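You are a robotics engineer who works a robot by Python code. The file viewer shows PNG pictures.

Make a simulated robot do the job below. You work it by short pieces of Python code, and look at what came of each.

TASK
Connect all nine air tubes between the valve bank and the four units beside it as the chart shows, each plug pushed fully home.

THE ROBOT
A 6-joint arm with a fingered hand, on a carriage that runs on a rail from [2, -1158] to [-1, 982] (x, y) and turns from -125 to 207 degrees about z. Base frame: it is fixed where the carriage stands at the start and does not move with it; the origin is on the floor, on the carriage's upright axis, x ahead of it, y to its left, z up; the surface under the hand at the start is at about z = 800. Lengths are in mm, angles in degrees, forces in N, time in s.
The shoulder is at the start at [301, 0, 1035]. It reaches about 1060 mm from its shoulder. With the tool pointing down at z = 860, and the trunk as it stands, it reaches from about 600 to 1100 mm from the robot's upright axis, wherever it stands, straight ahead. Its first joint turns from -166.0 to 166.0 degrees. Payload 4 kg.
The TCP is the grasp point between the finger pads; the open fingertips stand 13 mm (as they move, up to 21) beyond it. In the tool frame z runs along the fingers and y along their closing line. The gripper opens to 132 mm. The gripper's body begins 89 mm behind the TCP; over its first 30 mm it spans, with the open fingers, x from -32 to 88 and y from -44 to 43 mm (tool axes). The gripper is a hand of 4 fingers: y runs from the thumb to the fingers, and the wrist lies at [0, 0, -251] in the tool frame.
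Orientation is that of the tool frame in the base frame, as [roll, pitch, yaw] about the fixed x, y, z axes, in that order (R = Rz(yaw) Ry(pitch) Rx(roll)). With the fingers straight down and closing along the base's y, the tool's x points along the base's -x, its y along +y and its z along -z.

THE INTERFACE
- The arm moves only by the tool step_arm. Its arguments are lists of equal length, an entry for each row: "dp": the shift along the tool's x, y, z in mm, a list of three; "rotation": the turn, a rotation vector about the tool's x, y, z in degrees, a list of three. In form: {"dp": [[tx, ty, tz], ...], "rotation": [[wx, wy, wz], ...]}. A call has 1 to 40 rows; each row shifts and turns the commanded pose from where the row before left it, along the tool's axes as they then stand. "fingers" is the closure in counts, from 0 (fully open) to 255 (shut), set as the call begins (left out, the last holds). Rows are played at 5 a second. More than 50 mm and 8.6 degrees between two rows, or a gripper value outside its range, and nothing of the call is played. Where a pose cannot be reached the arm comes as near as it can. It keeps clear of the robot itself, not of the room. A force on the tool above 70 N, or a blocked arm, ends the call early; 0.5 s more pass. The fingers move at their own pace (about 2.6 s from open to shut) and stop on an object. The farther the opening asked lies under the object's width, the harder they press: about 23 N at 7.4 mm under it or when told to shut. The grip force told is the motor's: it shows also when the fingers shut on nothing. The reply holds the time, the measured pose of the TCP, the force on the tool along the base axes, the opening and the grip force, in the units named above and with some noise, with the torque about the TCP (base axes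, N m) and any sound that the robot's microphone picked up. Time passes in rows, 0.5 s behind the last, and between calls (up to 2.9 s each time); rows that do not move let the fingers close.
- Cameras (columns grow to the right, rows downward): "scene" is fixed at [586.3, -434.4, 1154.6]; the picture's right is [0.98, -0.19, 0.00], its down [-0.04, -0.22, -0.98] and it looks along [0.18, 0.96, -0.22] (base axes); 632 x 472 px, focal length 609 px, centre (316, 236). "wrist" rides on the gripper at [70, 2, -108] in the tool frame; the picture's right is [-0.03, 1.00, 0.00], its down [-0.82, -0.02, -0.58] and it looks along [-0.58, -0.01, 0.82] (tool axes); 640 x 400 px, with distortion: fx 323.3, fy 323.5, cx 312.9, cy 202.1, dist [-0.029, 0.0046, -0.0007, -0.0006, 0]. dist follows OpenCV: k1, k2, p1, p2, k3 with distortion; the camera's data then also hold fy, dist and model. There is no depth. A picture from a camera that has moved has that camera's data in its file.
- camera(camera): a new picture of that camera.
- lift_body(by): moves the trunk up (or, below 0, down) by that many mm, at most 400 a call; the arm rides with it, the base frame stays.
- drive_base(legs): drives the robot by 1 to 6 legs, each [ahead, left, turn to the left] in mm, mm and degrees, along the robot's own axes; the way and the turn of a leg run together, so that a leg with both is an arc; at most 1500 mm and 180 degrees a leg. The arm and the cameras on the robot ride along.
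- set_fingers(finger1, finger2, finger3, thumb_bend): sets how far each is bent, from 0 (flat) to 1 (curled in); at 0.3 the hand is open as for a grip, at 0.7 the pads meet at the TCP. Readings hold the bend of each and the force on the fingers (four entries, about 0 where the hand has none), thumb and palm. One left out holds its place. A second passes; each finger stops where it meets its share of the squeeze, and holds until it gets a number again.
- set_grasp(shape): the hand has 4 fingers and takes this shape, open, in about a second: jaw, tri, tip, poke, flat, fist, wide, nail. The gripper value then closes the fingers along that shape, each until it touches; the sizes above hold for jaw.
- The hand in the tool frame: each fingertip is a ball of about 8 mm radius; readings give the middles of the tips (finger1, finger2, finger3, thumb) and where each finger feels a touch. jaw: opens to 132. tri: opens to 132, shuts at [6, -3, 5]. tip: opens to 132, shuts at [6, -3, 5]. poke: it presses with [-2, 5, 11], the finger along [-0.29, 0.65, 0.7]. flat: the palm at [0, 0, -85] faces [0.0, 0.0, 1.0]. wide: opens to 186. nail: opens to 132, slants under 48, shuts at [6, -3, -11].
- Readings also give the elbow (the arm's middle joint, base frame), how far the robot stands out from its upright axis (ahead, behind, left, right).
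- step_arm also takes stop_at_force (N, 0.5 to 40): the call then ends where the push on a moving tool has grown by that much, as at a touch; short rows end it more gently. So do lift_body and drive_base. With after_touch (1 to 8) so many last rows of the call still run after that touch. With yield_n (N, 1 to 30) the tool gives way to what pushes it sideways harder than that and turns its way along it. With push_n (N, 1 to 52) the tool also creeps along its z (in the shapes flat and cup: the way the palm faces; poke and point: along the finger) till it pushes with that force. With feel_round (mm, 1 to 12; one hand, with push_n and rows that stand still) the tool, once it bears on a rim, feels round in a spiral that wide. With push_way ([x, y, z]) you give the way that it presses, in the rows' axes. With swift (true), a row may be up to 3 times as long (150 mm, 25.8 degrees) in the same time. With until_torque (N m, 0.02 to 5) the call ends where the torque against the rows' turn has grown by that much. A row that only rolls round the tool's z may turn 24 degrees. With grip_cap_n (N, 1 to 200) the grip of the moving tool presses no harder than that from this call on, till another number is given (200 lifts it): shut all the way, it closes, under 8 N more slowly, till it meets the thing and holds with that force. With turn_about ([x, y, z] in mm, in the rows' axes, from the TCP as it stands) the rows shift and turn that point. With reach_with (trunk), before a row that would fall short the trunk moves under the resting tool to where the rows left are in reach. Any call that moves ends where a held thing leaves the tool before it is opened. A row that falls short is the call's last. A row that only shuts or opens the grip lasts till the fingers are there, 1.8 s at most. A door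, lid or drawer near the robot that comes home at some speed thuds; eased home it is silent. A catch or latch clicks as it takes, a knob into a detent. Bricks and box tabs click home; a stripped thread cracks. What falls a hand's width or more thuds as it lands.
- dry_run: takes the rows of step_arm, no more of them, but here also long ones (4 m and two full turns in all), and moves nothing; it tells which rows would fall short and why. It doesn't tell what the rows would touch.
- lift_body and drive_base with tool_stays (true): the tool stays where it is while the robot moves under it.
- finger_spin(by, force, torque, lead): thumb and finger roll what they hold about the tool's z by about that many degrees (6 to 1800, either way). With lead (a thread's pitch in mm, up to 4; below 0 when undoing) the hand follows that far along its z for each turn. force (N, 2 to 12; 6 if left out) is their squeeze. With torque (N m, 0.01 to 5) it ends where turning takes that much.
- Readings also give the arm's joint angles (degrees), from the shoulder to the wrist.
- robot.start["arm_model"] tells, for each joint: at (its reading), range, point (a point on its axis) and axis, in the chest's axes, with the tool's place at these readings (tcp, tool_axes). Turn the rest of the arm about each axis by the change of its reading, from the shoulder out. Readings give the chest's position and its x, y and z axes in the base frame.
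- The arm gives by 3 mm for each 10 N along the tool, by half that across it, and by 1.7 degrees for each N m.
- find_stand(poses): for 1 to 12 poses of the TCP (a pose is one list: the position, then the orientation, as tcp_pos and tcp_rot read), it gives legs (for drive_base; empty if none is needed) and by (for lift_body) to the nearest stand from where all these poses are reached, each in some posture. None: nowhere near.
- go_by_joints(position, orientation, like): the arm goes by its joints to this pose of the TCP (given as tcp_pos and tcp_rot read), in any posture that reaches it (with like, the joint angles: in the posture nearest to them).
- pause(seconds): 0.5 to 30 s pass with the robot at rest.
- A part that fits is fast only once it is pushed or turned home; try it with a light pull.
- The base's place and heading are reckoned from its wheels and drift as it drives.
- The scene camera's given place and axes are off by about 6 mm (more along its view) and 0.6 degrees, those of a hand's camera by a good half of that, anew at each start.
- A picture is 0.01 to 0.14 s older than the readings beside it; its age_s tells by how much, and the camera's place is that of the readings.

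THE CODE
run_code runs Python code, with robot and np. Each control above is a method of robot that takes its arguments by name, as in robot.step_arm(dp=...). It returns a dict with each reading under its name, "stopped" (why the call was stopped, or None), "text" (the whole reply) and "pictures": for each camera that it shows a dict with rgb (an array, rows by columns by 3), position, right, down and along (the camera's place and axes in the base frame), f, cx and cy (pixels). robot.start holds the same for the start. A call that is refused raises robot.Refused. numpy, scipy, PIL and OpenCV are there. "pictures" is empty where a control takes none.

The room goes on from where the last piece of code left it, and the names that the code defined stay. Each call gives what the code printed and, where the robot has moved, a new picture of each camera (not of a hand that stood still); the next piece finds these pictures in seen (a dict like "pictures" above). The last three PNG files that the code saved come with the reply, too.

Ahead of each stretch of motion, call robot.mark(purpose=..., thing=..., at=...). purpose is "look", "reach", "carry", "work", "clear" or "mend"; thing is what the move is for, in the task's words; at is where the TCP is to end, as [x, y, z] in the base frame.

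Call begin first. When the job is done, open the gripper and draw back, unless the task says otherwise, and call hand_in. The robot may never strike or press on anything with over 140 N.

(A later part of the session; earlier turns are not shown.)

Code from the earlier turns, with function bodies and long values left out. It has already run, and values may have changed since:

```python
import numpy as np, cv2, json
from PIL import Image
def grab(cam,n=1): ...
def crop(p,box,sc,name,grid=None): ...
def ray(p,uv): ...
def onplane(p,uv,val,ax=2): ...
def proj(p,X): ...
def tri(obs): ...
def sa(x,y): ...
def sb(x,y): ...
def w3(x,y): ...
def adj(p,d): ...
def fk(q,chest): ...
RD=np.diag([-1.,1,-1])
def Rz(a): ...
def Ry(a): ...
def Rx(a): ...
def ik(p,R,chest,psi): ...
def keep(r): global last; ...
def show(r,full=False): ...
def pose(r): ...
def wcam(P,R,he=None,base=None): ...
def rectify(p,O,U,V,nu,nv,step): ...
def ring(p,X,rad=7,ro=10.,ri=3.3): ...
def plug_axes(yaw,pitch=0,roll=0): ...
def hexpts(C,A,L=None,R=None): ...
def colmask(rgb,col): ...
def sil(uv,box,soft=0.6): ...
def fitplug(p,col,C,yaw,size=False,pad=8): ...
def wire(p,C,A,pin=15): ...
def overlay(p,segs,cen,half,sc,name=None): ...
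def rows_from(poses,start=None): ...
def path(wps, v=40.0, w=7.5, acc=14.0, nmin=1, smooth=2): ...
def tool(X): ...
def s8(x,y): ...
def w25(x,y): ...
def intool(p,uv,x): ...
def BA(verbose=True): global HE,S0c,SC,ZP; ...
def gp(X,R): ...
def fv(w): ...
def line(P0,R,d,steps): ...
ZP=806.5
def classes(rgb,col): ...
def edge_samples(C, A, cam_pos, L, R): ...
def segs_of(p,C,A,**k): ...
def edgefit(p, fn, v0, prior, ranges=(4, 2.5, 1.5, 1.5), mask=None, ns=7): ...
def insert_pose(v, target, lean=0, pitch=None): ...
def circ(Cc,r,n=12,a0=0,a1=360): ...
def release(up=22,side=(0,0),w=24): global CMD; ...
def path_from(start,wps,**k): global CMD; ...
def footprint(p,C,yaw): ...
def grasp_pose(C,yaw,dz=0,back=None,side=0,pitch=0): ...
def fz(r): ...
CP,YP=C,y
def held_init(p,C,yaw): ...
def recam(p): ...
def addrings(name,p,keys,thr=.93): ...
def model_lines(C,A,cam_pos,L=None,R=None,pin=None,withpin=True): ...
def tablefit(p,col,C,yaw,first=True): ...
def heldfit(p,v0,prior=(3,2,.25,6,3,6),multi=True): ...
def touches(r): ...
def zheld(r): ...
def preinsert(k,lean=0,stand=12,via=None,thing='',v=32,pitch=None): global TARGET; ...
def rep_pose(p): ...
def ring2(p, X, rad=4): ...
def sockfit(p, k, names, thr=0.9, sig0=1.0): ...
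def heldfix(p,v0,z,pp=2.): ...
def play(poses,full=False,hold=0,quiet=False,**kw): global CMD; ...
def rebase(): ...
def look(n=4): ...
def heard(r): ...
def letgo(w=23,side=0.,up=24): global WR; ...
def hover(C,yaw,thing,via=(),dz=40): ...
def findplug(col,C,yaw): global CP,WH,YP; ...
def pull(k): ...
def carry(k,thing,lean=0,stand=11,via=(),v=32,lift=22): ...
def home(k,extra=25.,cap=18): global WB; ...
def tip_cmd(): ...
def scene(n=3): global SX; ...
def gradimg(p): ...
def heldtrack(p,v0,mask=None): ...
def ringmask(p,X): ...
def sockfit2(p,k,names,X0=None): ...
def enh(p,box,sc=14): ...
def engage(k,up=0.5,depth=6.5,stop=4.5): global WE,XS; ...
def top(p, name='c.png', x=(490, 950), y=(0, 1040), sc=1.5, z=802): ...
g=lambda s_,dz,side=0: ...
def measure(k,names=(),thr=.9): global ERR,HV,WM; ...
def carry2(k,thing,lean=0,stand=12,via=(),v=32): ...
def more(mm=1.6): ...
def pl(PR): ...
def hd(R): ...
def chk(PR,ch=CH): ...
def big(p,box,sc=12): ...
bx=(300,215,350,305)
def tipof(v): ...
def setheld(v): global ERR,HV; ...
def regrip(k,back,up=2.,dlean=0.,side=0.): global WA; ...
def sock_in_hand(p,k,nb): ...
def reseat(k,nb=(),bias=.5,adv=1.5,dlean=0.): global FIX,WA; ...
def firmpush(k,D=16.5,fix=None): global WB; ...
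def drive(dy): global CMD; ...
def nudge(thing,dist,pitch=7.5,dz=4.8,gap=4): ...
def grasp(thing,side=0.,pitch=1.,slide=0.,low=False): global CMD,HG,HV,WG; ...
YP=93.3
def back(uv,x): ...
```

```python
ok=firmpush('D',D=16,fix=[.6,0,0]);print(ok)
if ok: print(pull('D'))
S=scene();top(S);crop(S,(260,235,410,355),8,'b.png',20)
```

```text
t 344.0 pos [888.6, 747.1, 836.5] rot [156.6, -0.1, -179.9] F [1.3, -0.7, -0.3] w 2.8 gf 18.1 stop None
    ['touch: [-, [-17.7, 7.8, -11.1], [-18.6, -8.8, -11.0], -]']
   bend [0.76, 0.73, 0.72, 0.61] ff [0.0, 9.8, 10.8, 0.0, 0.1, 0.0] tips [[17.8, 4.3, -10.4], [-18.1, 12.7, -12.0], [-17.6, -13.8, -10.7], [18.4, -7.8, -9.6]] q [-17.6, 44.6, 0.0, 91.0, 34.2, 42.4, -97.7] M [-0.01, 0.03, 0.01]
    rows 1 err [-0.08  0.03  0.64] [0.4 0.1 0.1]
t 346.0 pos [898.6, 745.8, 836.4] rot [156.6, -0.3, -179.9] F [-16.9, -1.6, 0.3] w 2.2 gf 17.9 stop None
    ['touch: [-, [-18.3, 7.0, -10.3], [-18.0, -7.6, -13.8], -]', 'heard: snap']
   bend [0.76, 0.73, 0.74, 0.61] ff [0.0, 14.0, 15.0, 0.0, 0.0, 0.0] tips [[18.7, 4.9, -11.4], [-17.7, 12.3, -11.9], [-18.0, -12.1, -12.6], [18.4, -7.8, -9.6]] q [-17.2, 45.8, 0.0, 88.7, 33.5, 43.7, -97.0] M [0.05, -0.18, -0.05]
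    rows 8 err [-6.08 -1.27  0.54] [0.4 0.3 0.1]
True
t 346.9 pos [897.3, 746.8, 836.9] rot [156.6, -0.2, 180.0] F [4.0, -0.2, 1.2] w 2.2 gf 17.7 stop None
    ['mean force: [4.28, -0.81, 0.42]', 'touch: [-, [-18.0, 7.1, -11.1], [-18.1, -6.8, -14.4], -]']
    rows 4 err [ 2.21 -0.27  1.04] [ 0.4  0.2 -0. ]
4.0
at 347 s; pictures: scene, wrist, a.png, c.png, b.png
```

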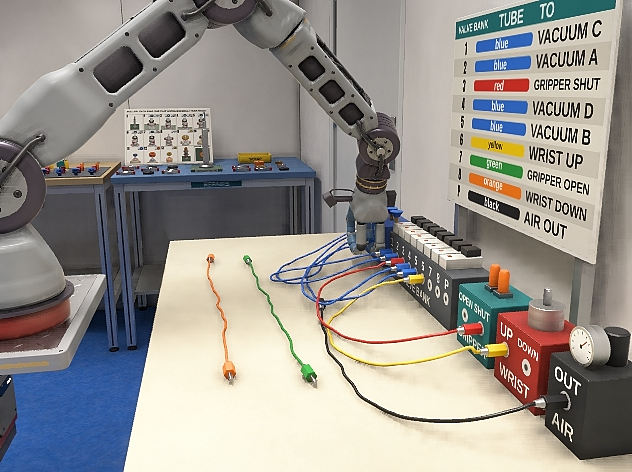

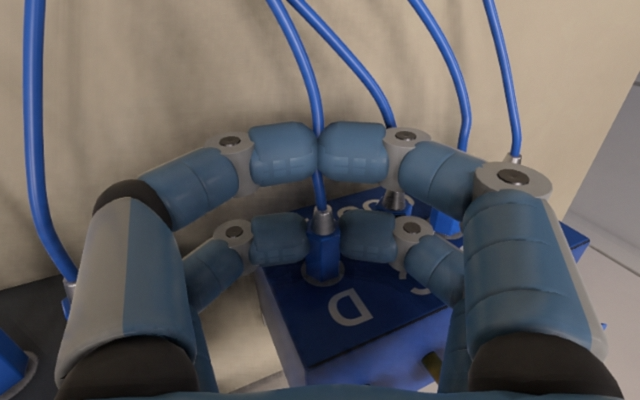

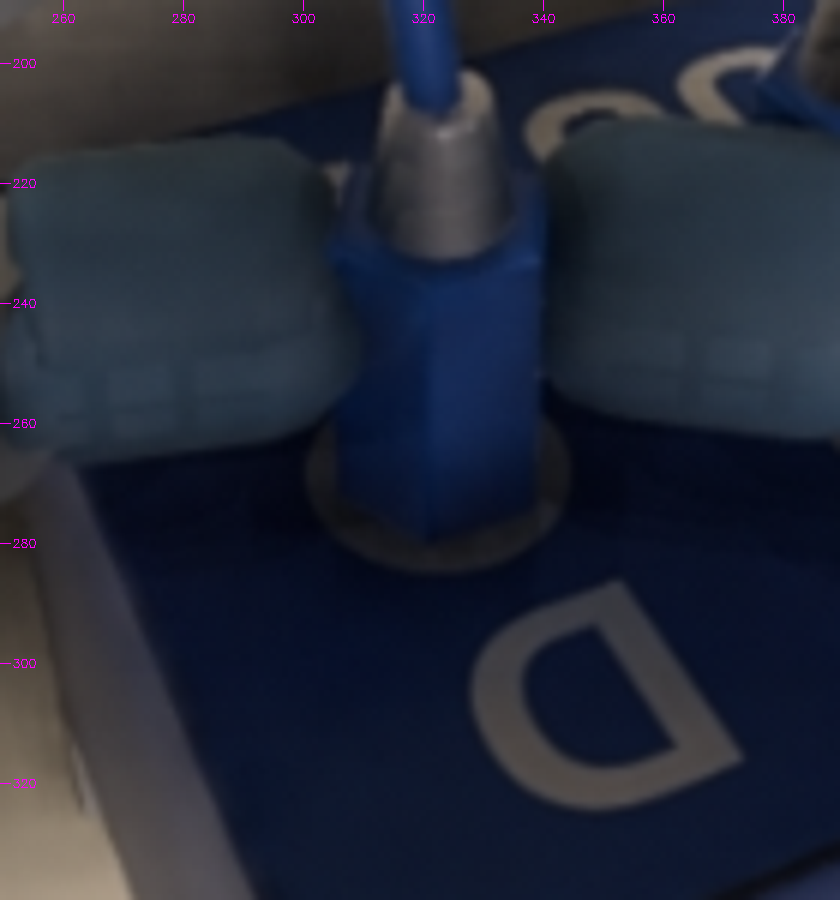

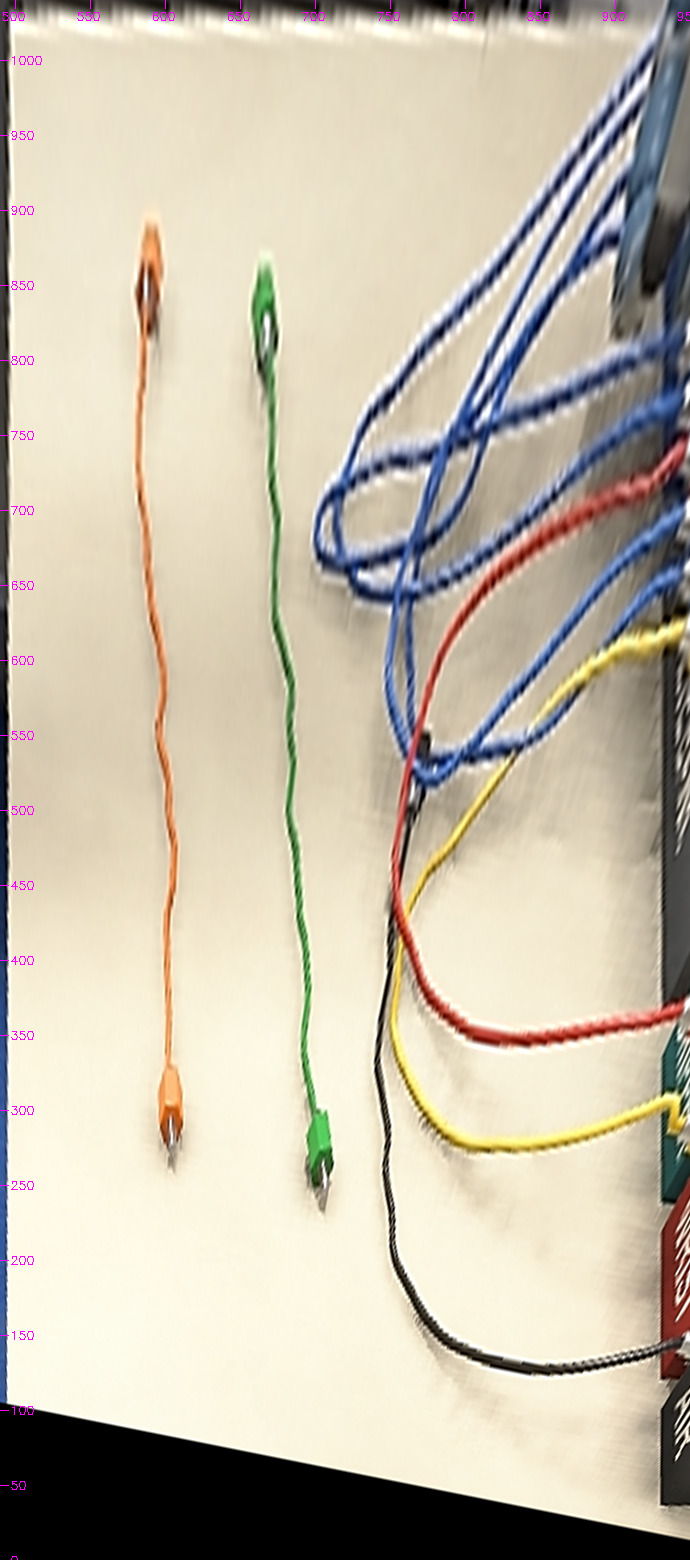

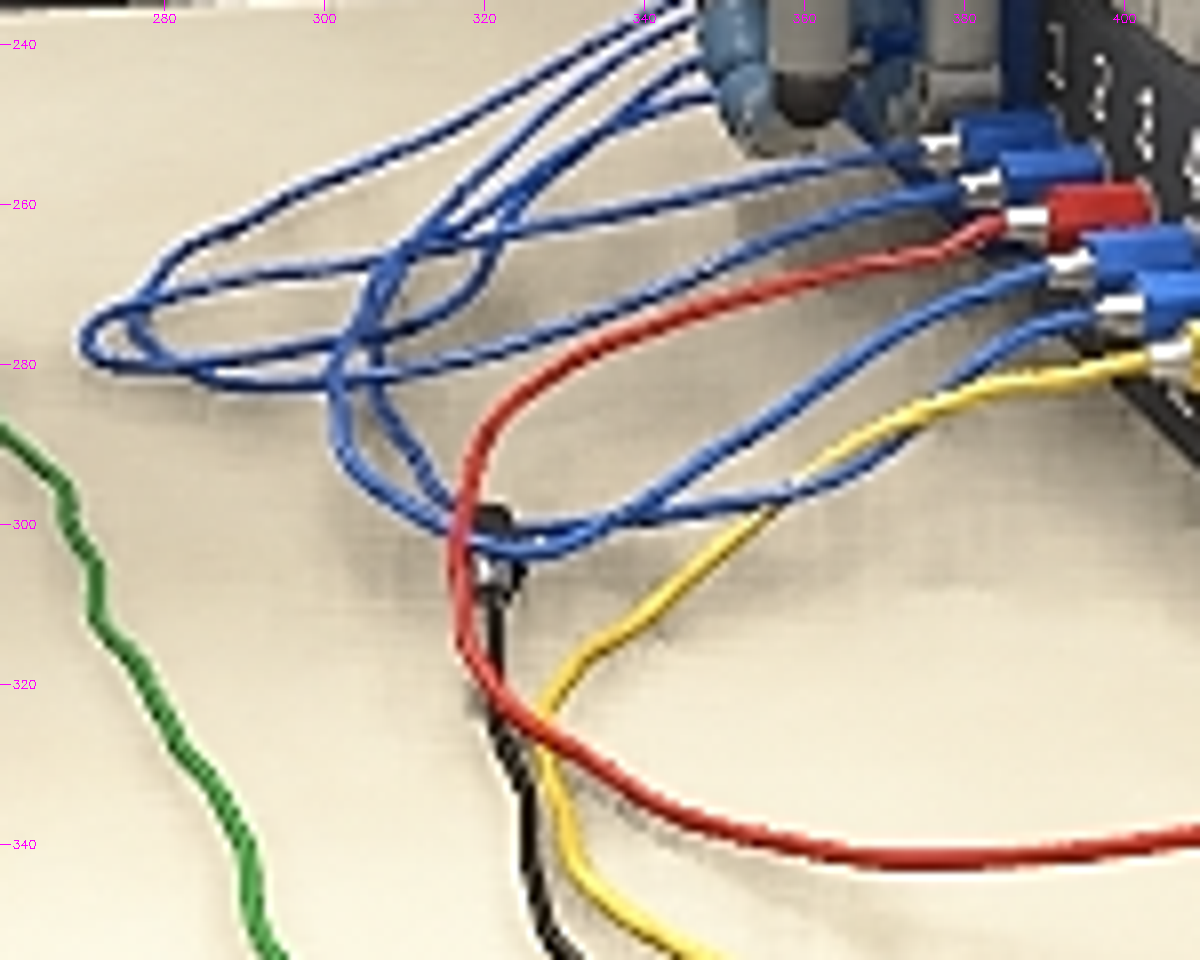

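```python
C,yw,_=fitplug(S,'green',np.array([667,810,ZP]),97,pad=5);print(C,yw)
yw=float(np.clip(yw,92,100))
im=letgo(w=21);Image.fromarray(np.array(im)).save('a.png')
hover(C,yw,'green tube plug for port 7',via=[(np.array([840,745,898.]),Rx(15)@Rz(15)@RD),(np.array([700,780,868.]),Rz(yw-10)@RD)])
Image.fromarray(findplug('green',C,yw)).save('b.png');print(CP,YP)
```

```text
[665.81 809.25 806.4 ] 95.22757612466378
t 348.1 pos [888.5, 737.1, 859.6] rot [156.6, -0.1, 180.0] F [-0.5, -0.5, -0.2] w 22.2 gf 0.0 stop None
    rows 4 err [ 0.41 -0.59  1.65] [ 0.4  0.1 -0. ]
t 351.8 pos [667.7, 784.9, 839.4] rot [180.0, 0.4, -84.8] F [-0.6, -1.1, -0.1] w 22.0 gf 0.0 stop None
    rows 16 err [-0.41 -0.86  2.4 ] [ 0.4   0.04 -0.03]
plug [665.06 808.07 806.4 ] 96.0 q 63
[665.06 808.07 806.4 ] 95.97406846850971
at 352 s; pictures: scene, wrist, a.png, b.png
```

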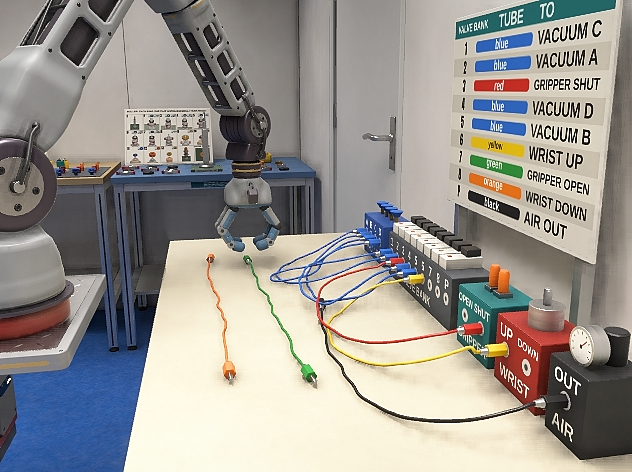

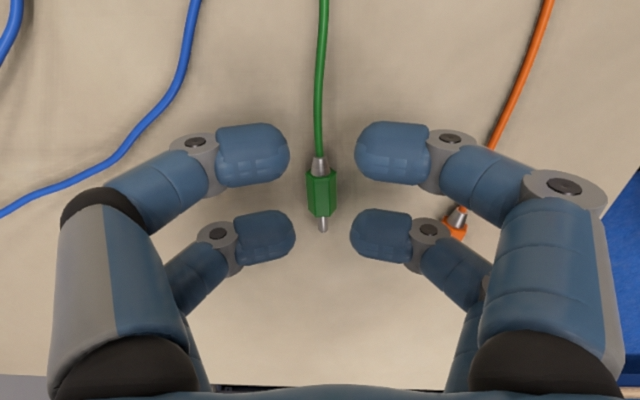

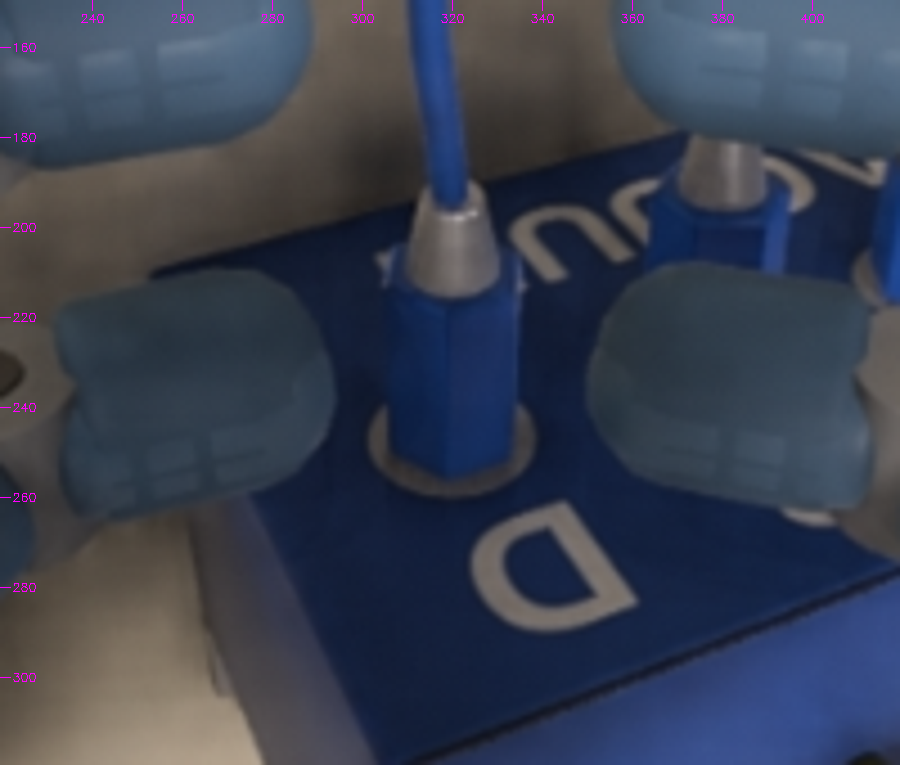

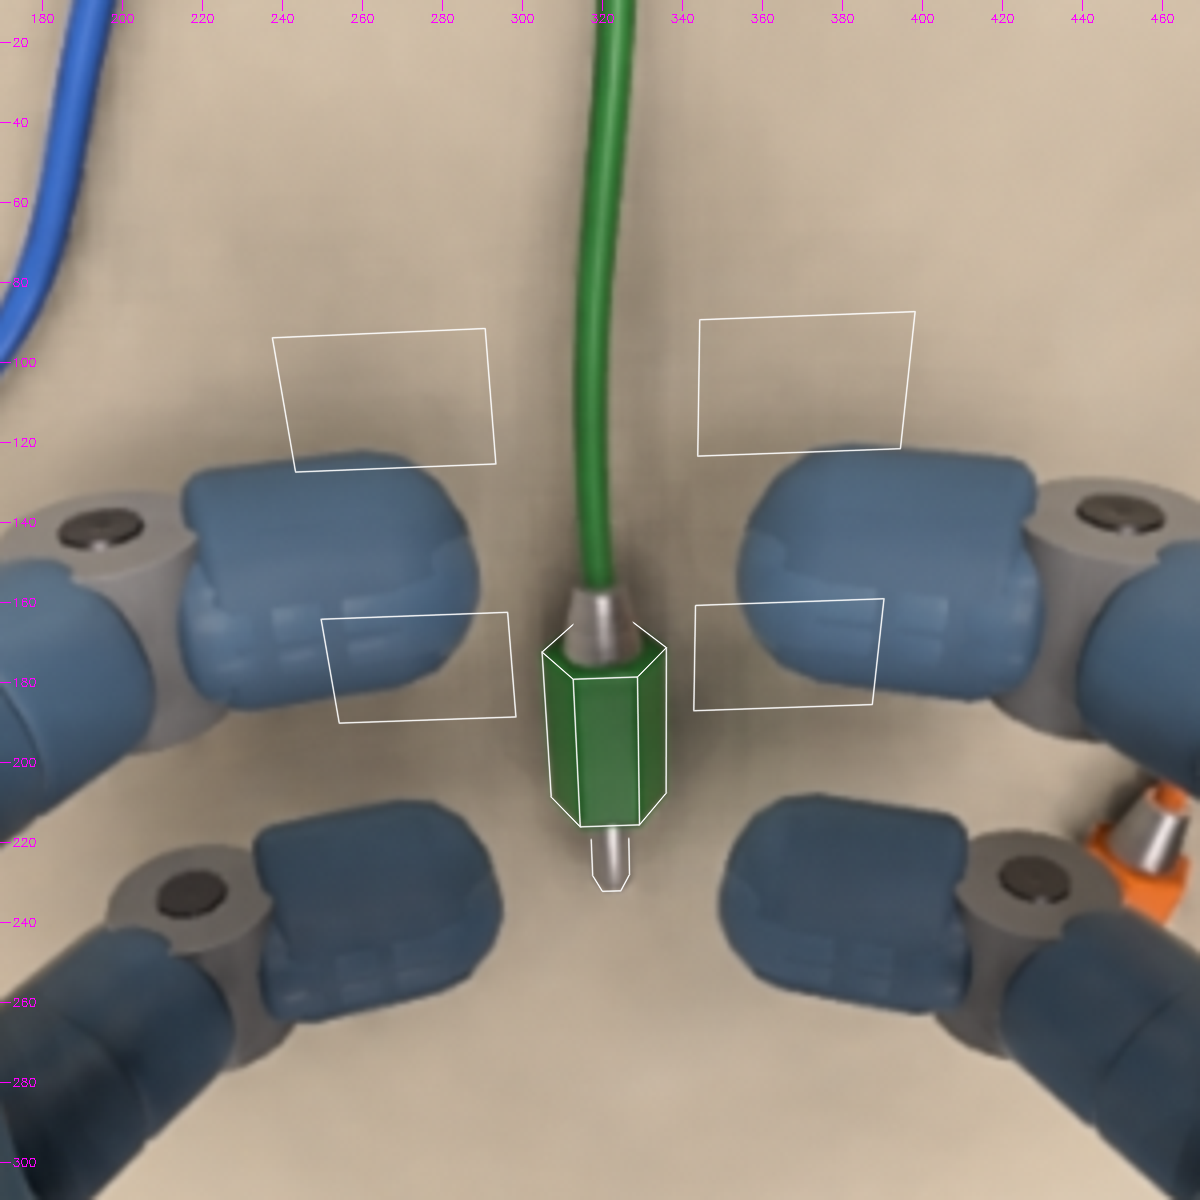

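```python
print(grasp('green tube plug for port 7',pitch=1.5))
```

```text
t 353.6 pos [668.1, 785.6, 798.2] rot [180.0, -1.2, -84.4] F [0.1, 0.5, 0.3] w 22.0 gf 0.2 stop None
    ['mean force: [0.29, 0.3, -0.15]']
    rows 8 err [0.41 1.25 1.42] [ 0.3   0.03 -0.37]
t 354.4 pos [668.4, 784.9, 796.1] rot [-179.9, -1.1, -84.4] F [0.5, 0.2, 3.3] w 22.0 gf 0.0 stop None
    ['mean force: [0.35, -0.29, 2.42]', 'touch: [-, [-20.8, 16.7, -3.9], [-20.6, -15.6, -3.2], -]']
    rows 2 err [ 0.61  0.24 -1.03] [ 0.41 -0.06 -0.37]
t 356.6 pos [668.3, 784.9, 796.3] rot [180.0, -1.2, -84.4] F [0.6, 0.0, 1.7] w 4.6 gf 4.9 stop None
    ['mean force: [-0.17, -0.07, 2.66]', 'touch: [[18.1, 5.3, -2.5], [-19.7, 8.2, -10.2], [-17.9, -8.1, -9.9], [16.6, -7.0, -2.5]]']
   bend [0.75, 0.72, 0.72, 0.61] ff [0.9, 3.7, 4.1, 0.1, 0.5, 0.1] tips [[18.1, 5.8, -10.0], [-17.7, 14.2, -11.6], [-18.2, -14.5, -10.4], [18.0, -8.9, -9.7]] q [-41.9, 35.2, 0.0, 116.0, -2.0, 29.6, -142.0] M [0.0, 0.03, 0.01]
    rows 6 err [0.51 0.24 0.2 ] [ 0.3   0.03 -0.37]
held [22.65  0.13 10.11  2.    1.44 -5.71] 76 touch 10.05 0.04999999999999982
True
at 357 s; pictures: scene, wrist, b.png
```

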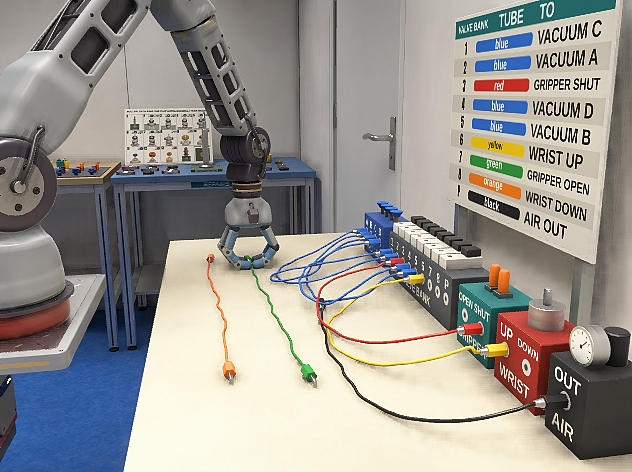

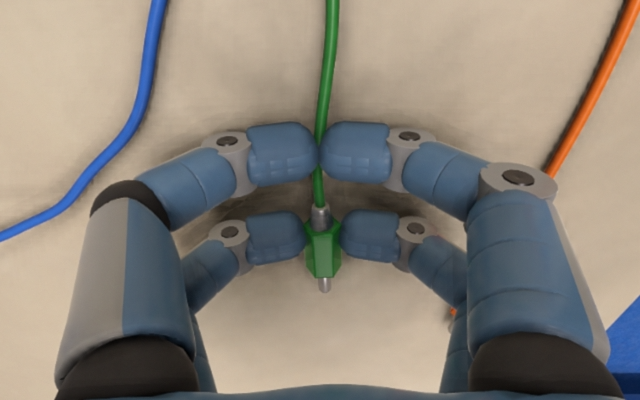

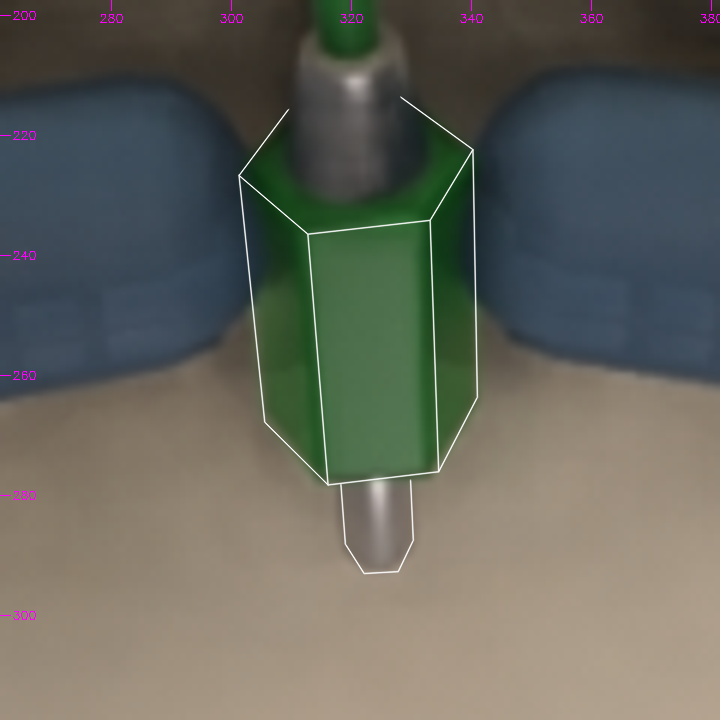

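```python
r=carry('7','green tube plug to port 7',lean=24,stand=15,v=33,via=lambda Pt,Rt:[(np.array([695,735,895.]),Rz(76)@RD),(np.array([760,570,915.]),Rx(10)@Rz(36)@RD),(Pt+[-50,4,34],Rx(-2)@Rz(7)@Rt)])
measure('7',['8','P'])
Image.fromarray(np.hstack([big(WG,bx),big(WM,bx)])).save('b.png')
```

```text
t 360.9 pos [866.4, 460.0, 833.9] rot [155.8, -2.3, 178.6] F [0.2, 0.6, -0.5] w 4.2 gf 5.1 stop None
    ['touch: [-, [-18.4, 8.2, -10.0], [-18.3, -8.0, -10.1], -]']
    rows 19 err [ 0.07  0.26 -3.91] [ 0.25  0.17 -0.16]
held [22.66  0.23  9.8   1.74  0.46 -1.53] q 70 touch z 10.1 | tip [917.3  455.65 843.45] axis yaw/pitch [-0.  -1.2] | socket [933.91 454.42 847.7 ] [('7', 0.95), ('8', 0.94)] d [ 1.75 -0.8   1.39] [-0.11 -0.06  0.09  0.07  9.78]
to go [16.61 -1.24  4.25]
at 361 s; pictures: scene, wrist, a.png, b.png
```

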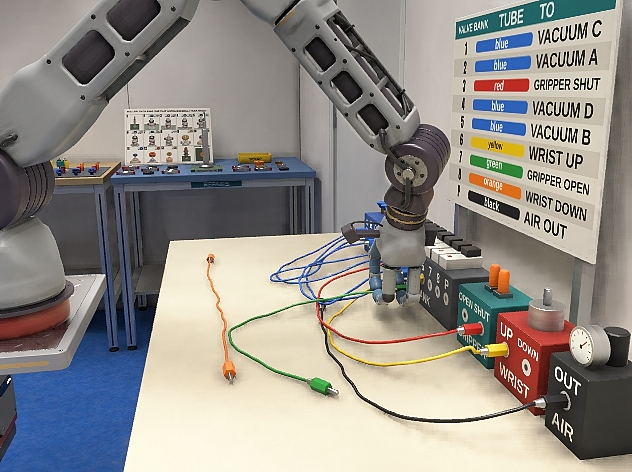

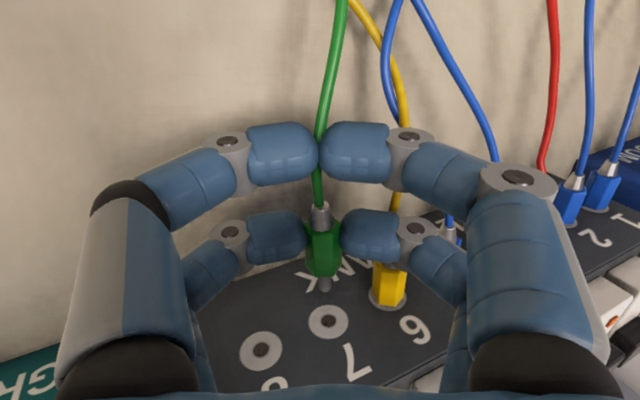

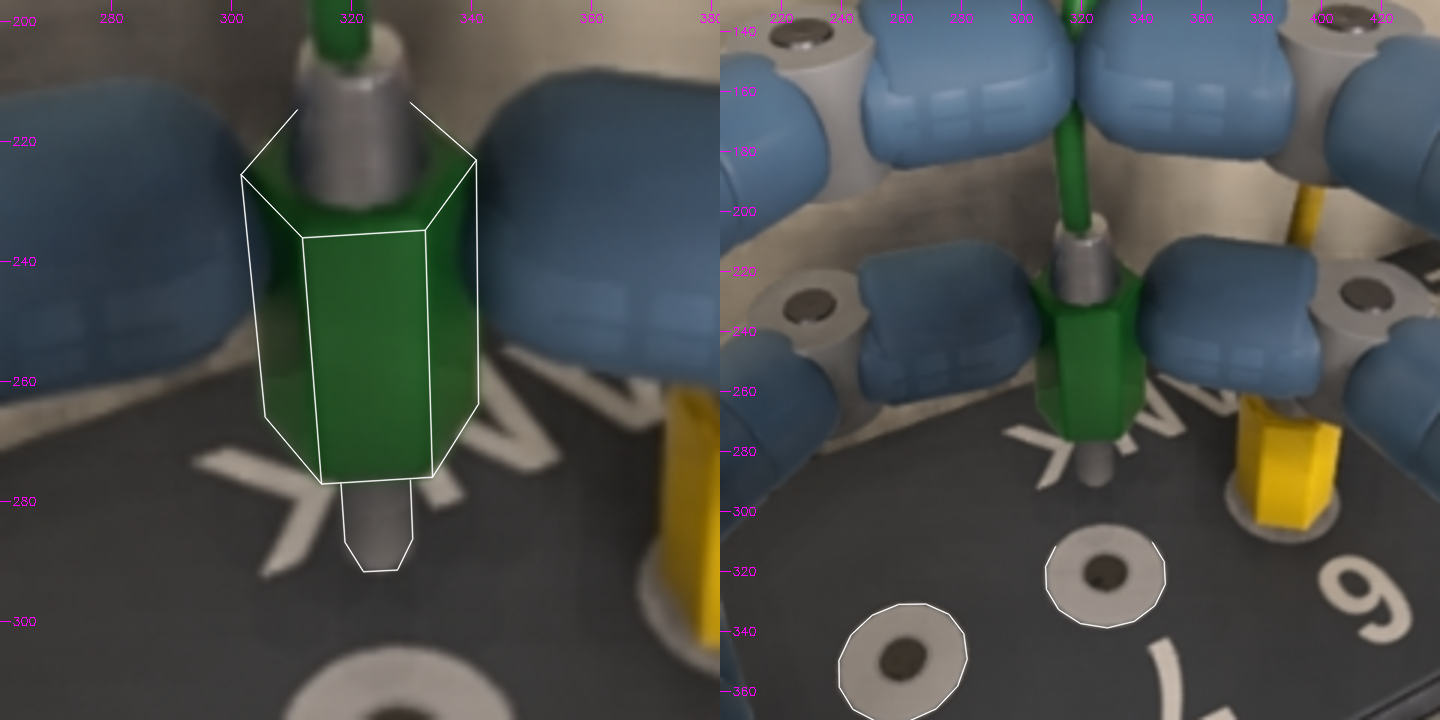

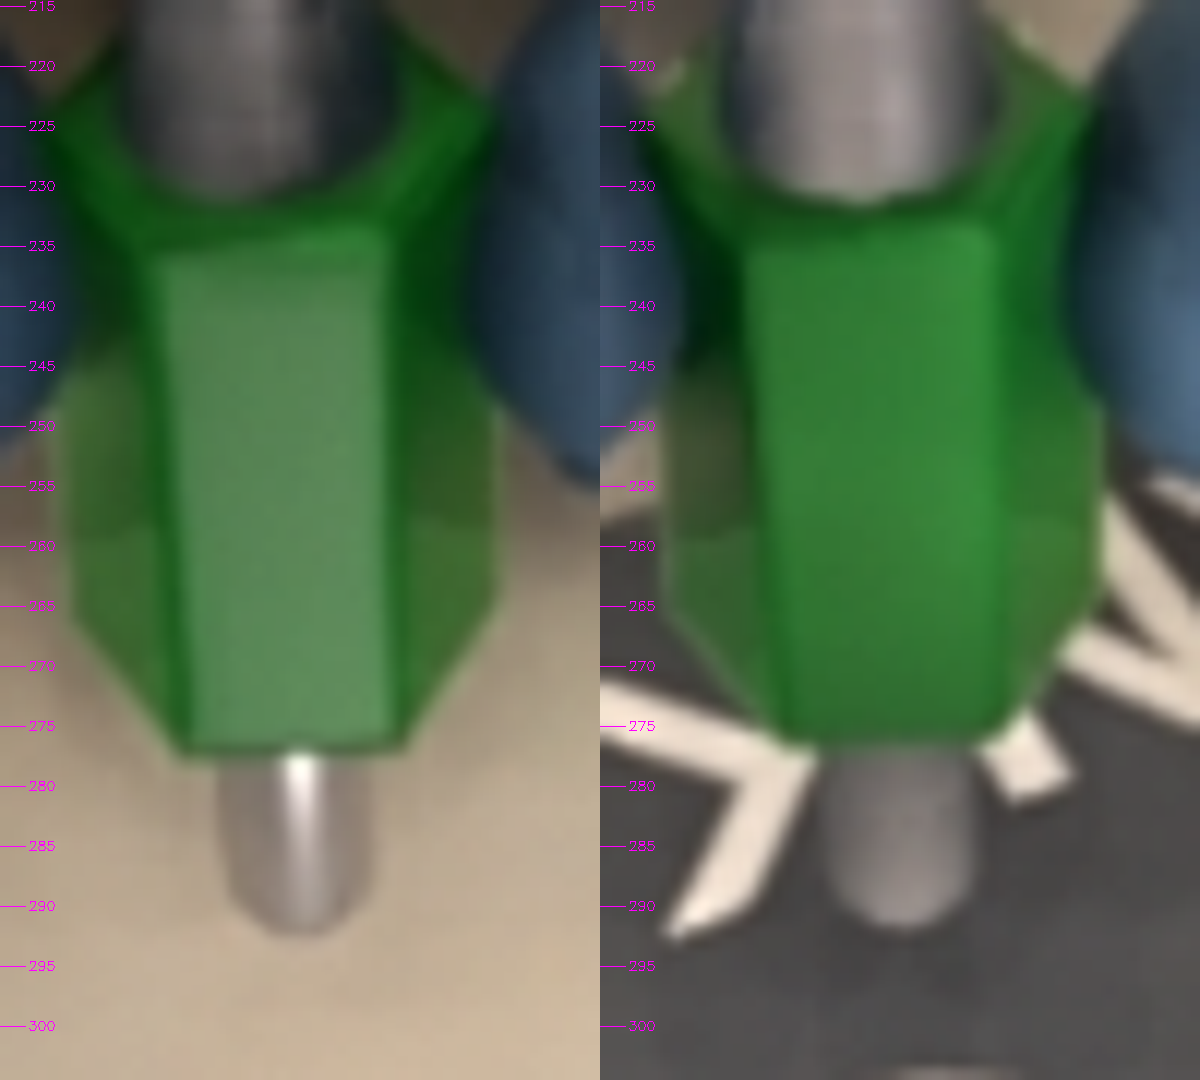

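```python
d=engage('7',up=.45,depth=8,stop=5.4)
```

```text
t 363.5 pos [887.7, 459.3, 839.8] rot [155.7, -2.2, 178.6] F [-5.1, 0.9, 0.2] w 4.1 gf 4.7 stop None
    ['touch: [-, [-19.1, 8.3, -10.3], [-18.0, -8.2, -10.2], -]']
   bend [0.75, 0.72, 0.72, 0.61] ff [0.0, 3.7, 3.5, 0.0, 0.0, 0.1] tips [[18.1, 5.8, -10.0], [-17.7, 14.2, -11.6], [-18.2, -14.5, -10.4], [18.0, -8.9, -9.7]] q [10.0, 43.1, 0.0, 94.1, 30.1, 52.8, -118.8] M [0.02, -0.03, 0.03]
    rows 12 err [-3.26  0.92 -1.69] [ 0.35  0.06 -0.17]
depth 5.9
at 364 s; pictures: scene, wrist, a.png
```

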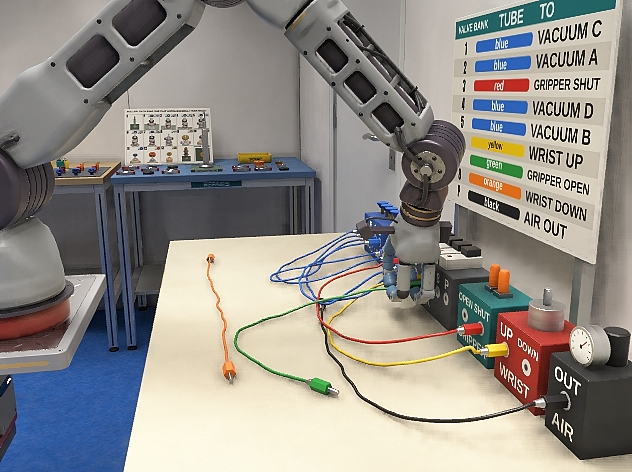

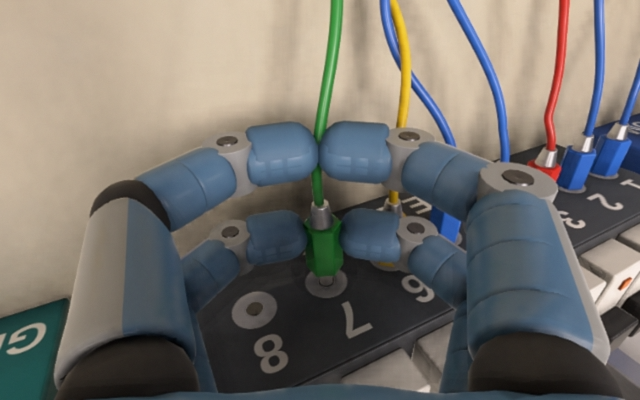

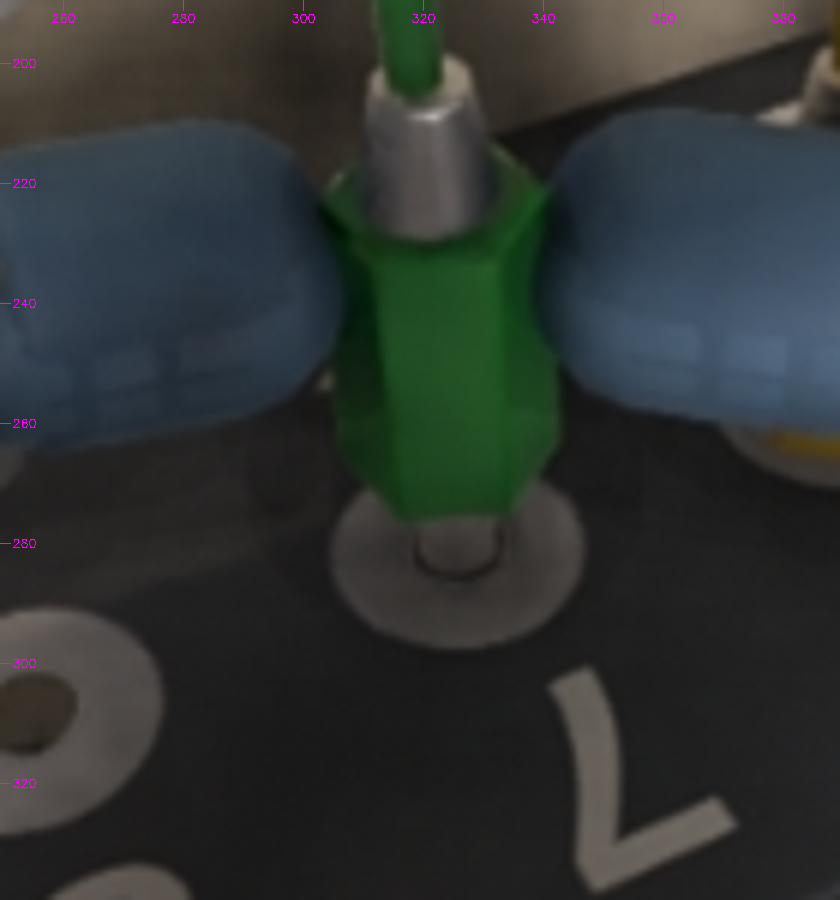

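```python
d=more(1.8);WE=look(3);crop(WE,(250,190,390,340),6,'a.png',20)
```

```text
t 364.2 pos [890.2, 458.9, 839.9] rot [155.7, -2.2, 178.6] F [-3.2, 0.2, 0.3] w 4.1 gf 4.8 stop None
    ['touch: [-, [-18.9, 8.0, -9.9], [-17.8, -8.5, -10.7], -]']
    rows 2 err [-2.56  0.52 -1.59] [ 0.35  0.06 -0.17]
depth 8.5
at 364 s; pictures: scene, wrist, a.png
```

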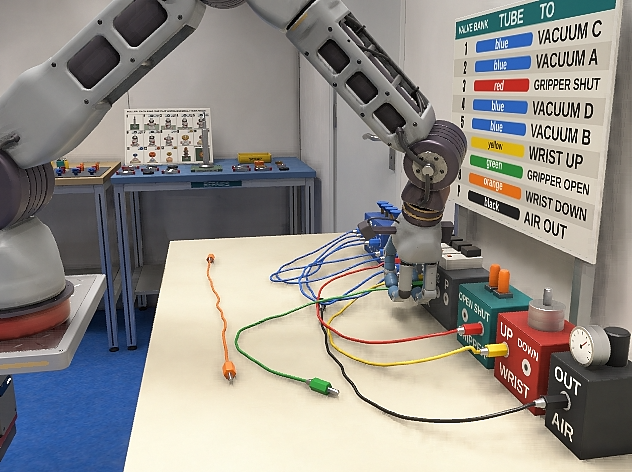

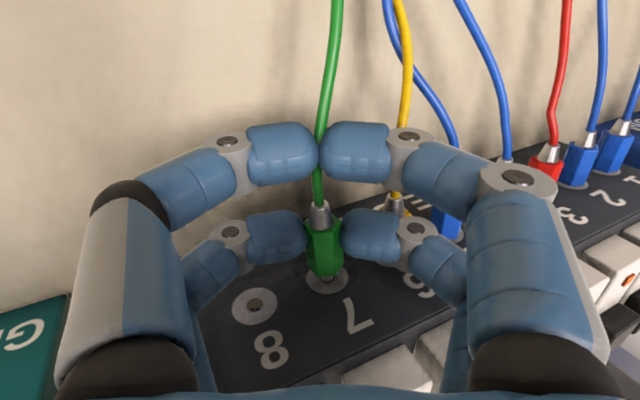

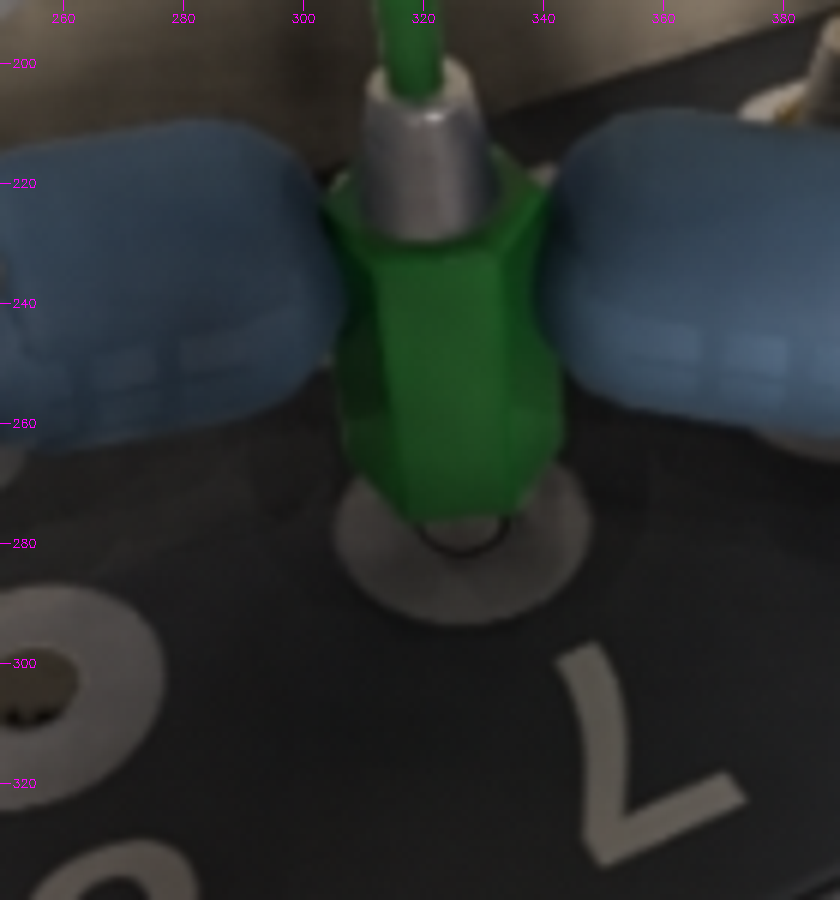

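```python
reseat('7',nb=['8'],adv=.5,bias=.4)
```

```text
t 365.1 pos [890.0, 458.9, 836.7] rot [156.0, -0.1, 179.8] F [-0.4, 0.5, 1.0] w 18.5 gf 0.0 stop None
    rows 2 err [-0.49  0.45 -2.57] [ 0.   0.1 -0.2]
socket in hand [44.29  0.83 10.34] [43.68  0.9  10.72] 88
fix [0.29 0.73 0.24]
at 365 s; pictures: scene, wrist, b.png
```

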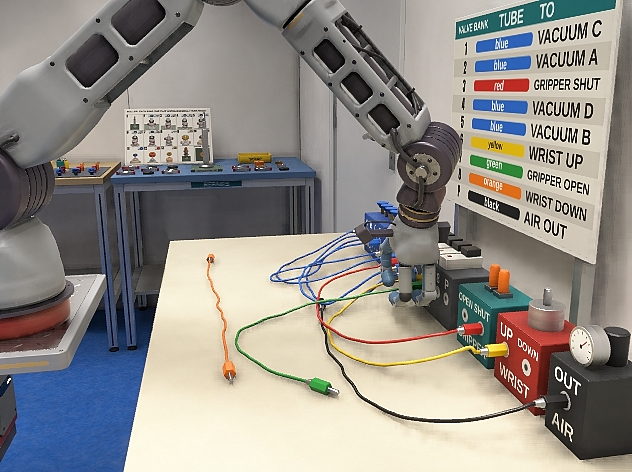

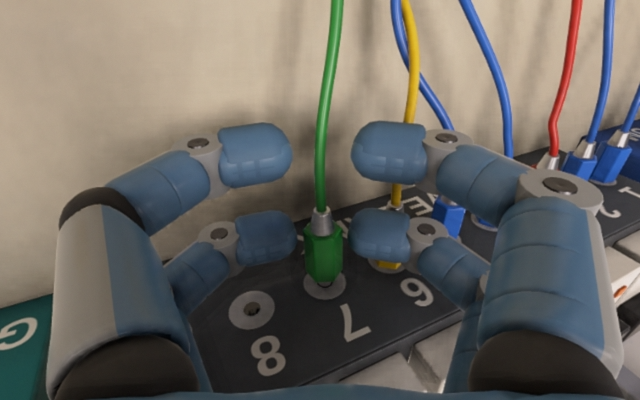

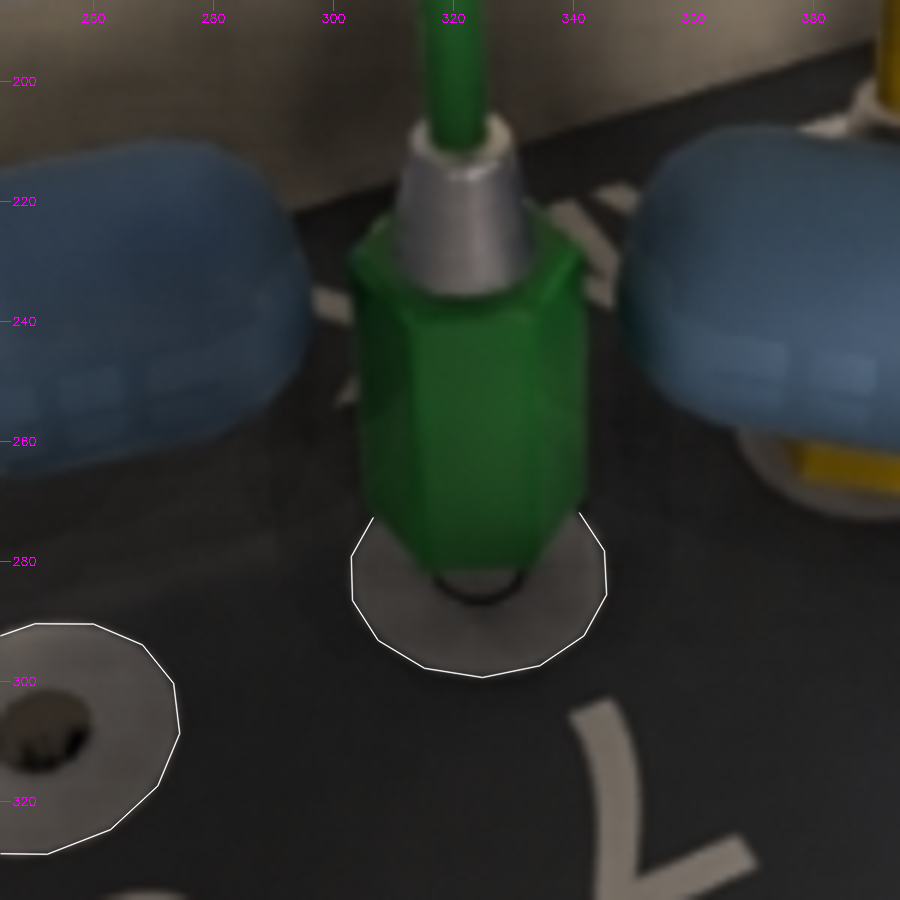

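```python
ok=firmpush('7',D=14.5,fix=[1.9,.5,.0]);print(ok)
if ok: print(pull('7'))
S=scene();top(S)
```

```text
t 365.8 pos [891.9, 459.5, 838.2] rot [156.0, -0.1, 179.8] F [0.1, -0.4, 0.7] w 9.3 gf 0.1 stop None
    ['touch: [-, [-18.6, 8.2, -9.6], [-17.9, -7.9, -11.2], -]']
   bend [0.73, 0.71, 0.71, 0.6] ff [0.1, 1.0, 1.2, 0.0, 0.0, 0.0] tips [[18.0, 10.7, -9.3], [-18.0, 14.3, -9.4], [-17.9, -15.3, -10.2], [18.4, -10.5, -10.1]] q [10.0, 42.9, 0.0, 94.9, 31.1, 51.0, -121.6] M [0.0, 0.02, -0.02]
    rows 1 err [-0.49  0.59 -1.28] [ 0.   0.1 -0.2]
t 367.6 pos [902.7, 459.3, 835.9] rot [155.9, -0.1, -180.0] F [-12.8, 1.9, 0.2] w 1.4 gf 18.2 stop None
    ['touch: [-, [-19.1, 8.3, -14.2], [-18.5, -8.4, -15.5], -]', 'heard: snap']
   bend [0.75, 0.73, 0.73, 0.62] ff [0.1, 15.4, 13.7, 0.0, 0.0, 0.0] tips [[18.2, 6.8, -10.5], [-17.6, 13.6, -11.8], [-18.5, -11.7, -11.4], [18.7, -7.7, -10.3]] q [9.7, 44.2, 0.0, 92.5, 30.7, 52.0, -120.7] M [0.02, -0.12, -0.04]
    rows 8 err [-4.19  0.39 -3.58] [ 0.1  0.1 -0. ]
True
t 368.6 pos [901.7, 459.2, 836.1] rot [155.7, 0.0, -179.8] F [6.2, 3.1, -0.2] w 1.0 gf 18.5 stop None
    ['mean force: [6.34, 3.42, -0.08]', 'touch: [-, [-19.2, 7.3, -12.2], [-17.7, -8.6, -14.2], -]']
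    rows 4 err [ 2.66  0.29 -3.38] [0.3 0.  0.2]
6.2
at 369 s; pictures: scene, wrist, a.png, c.png
```

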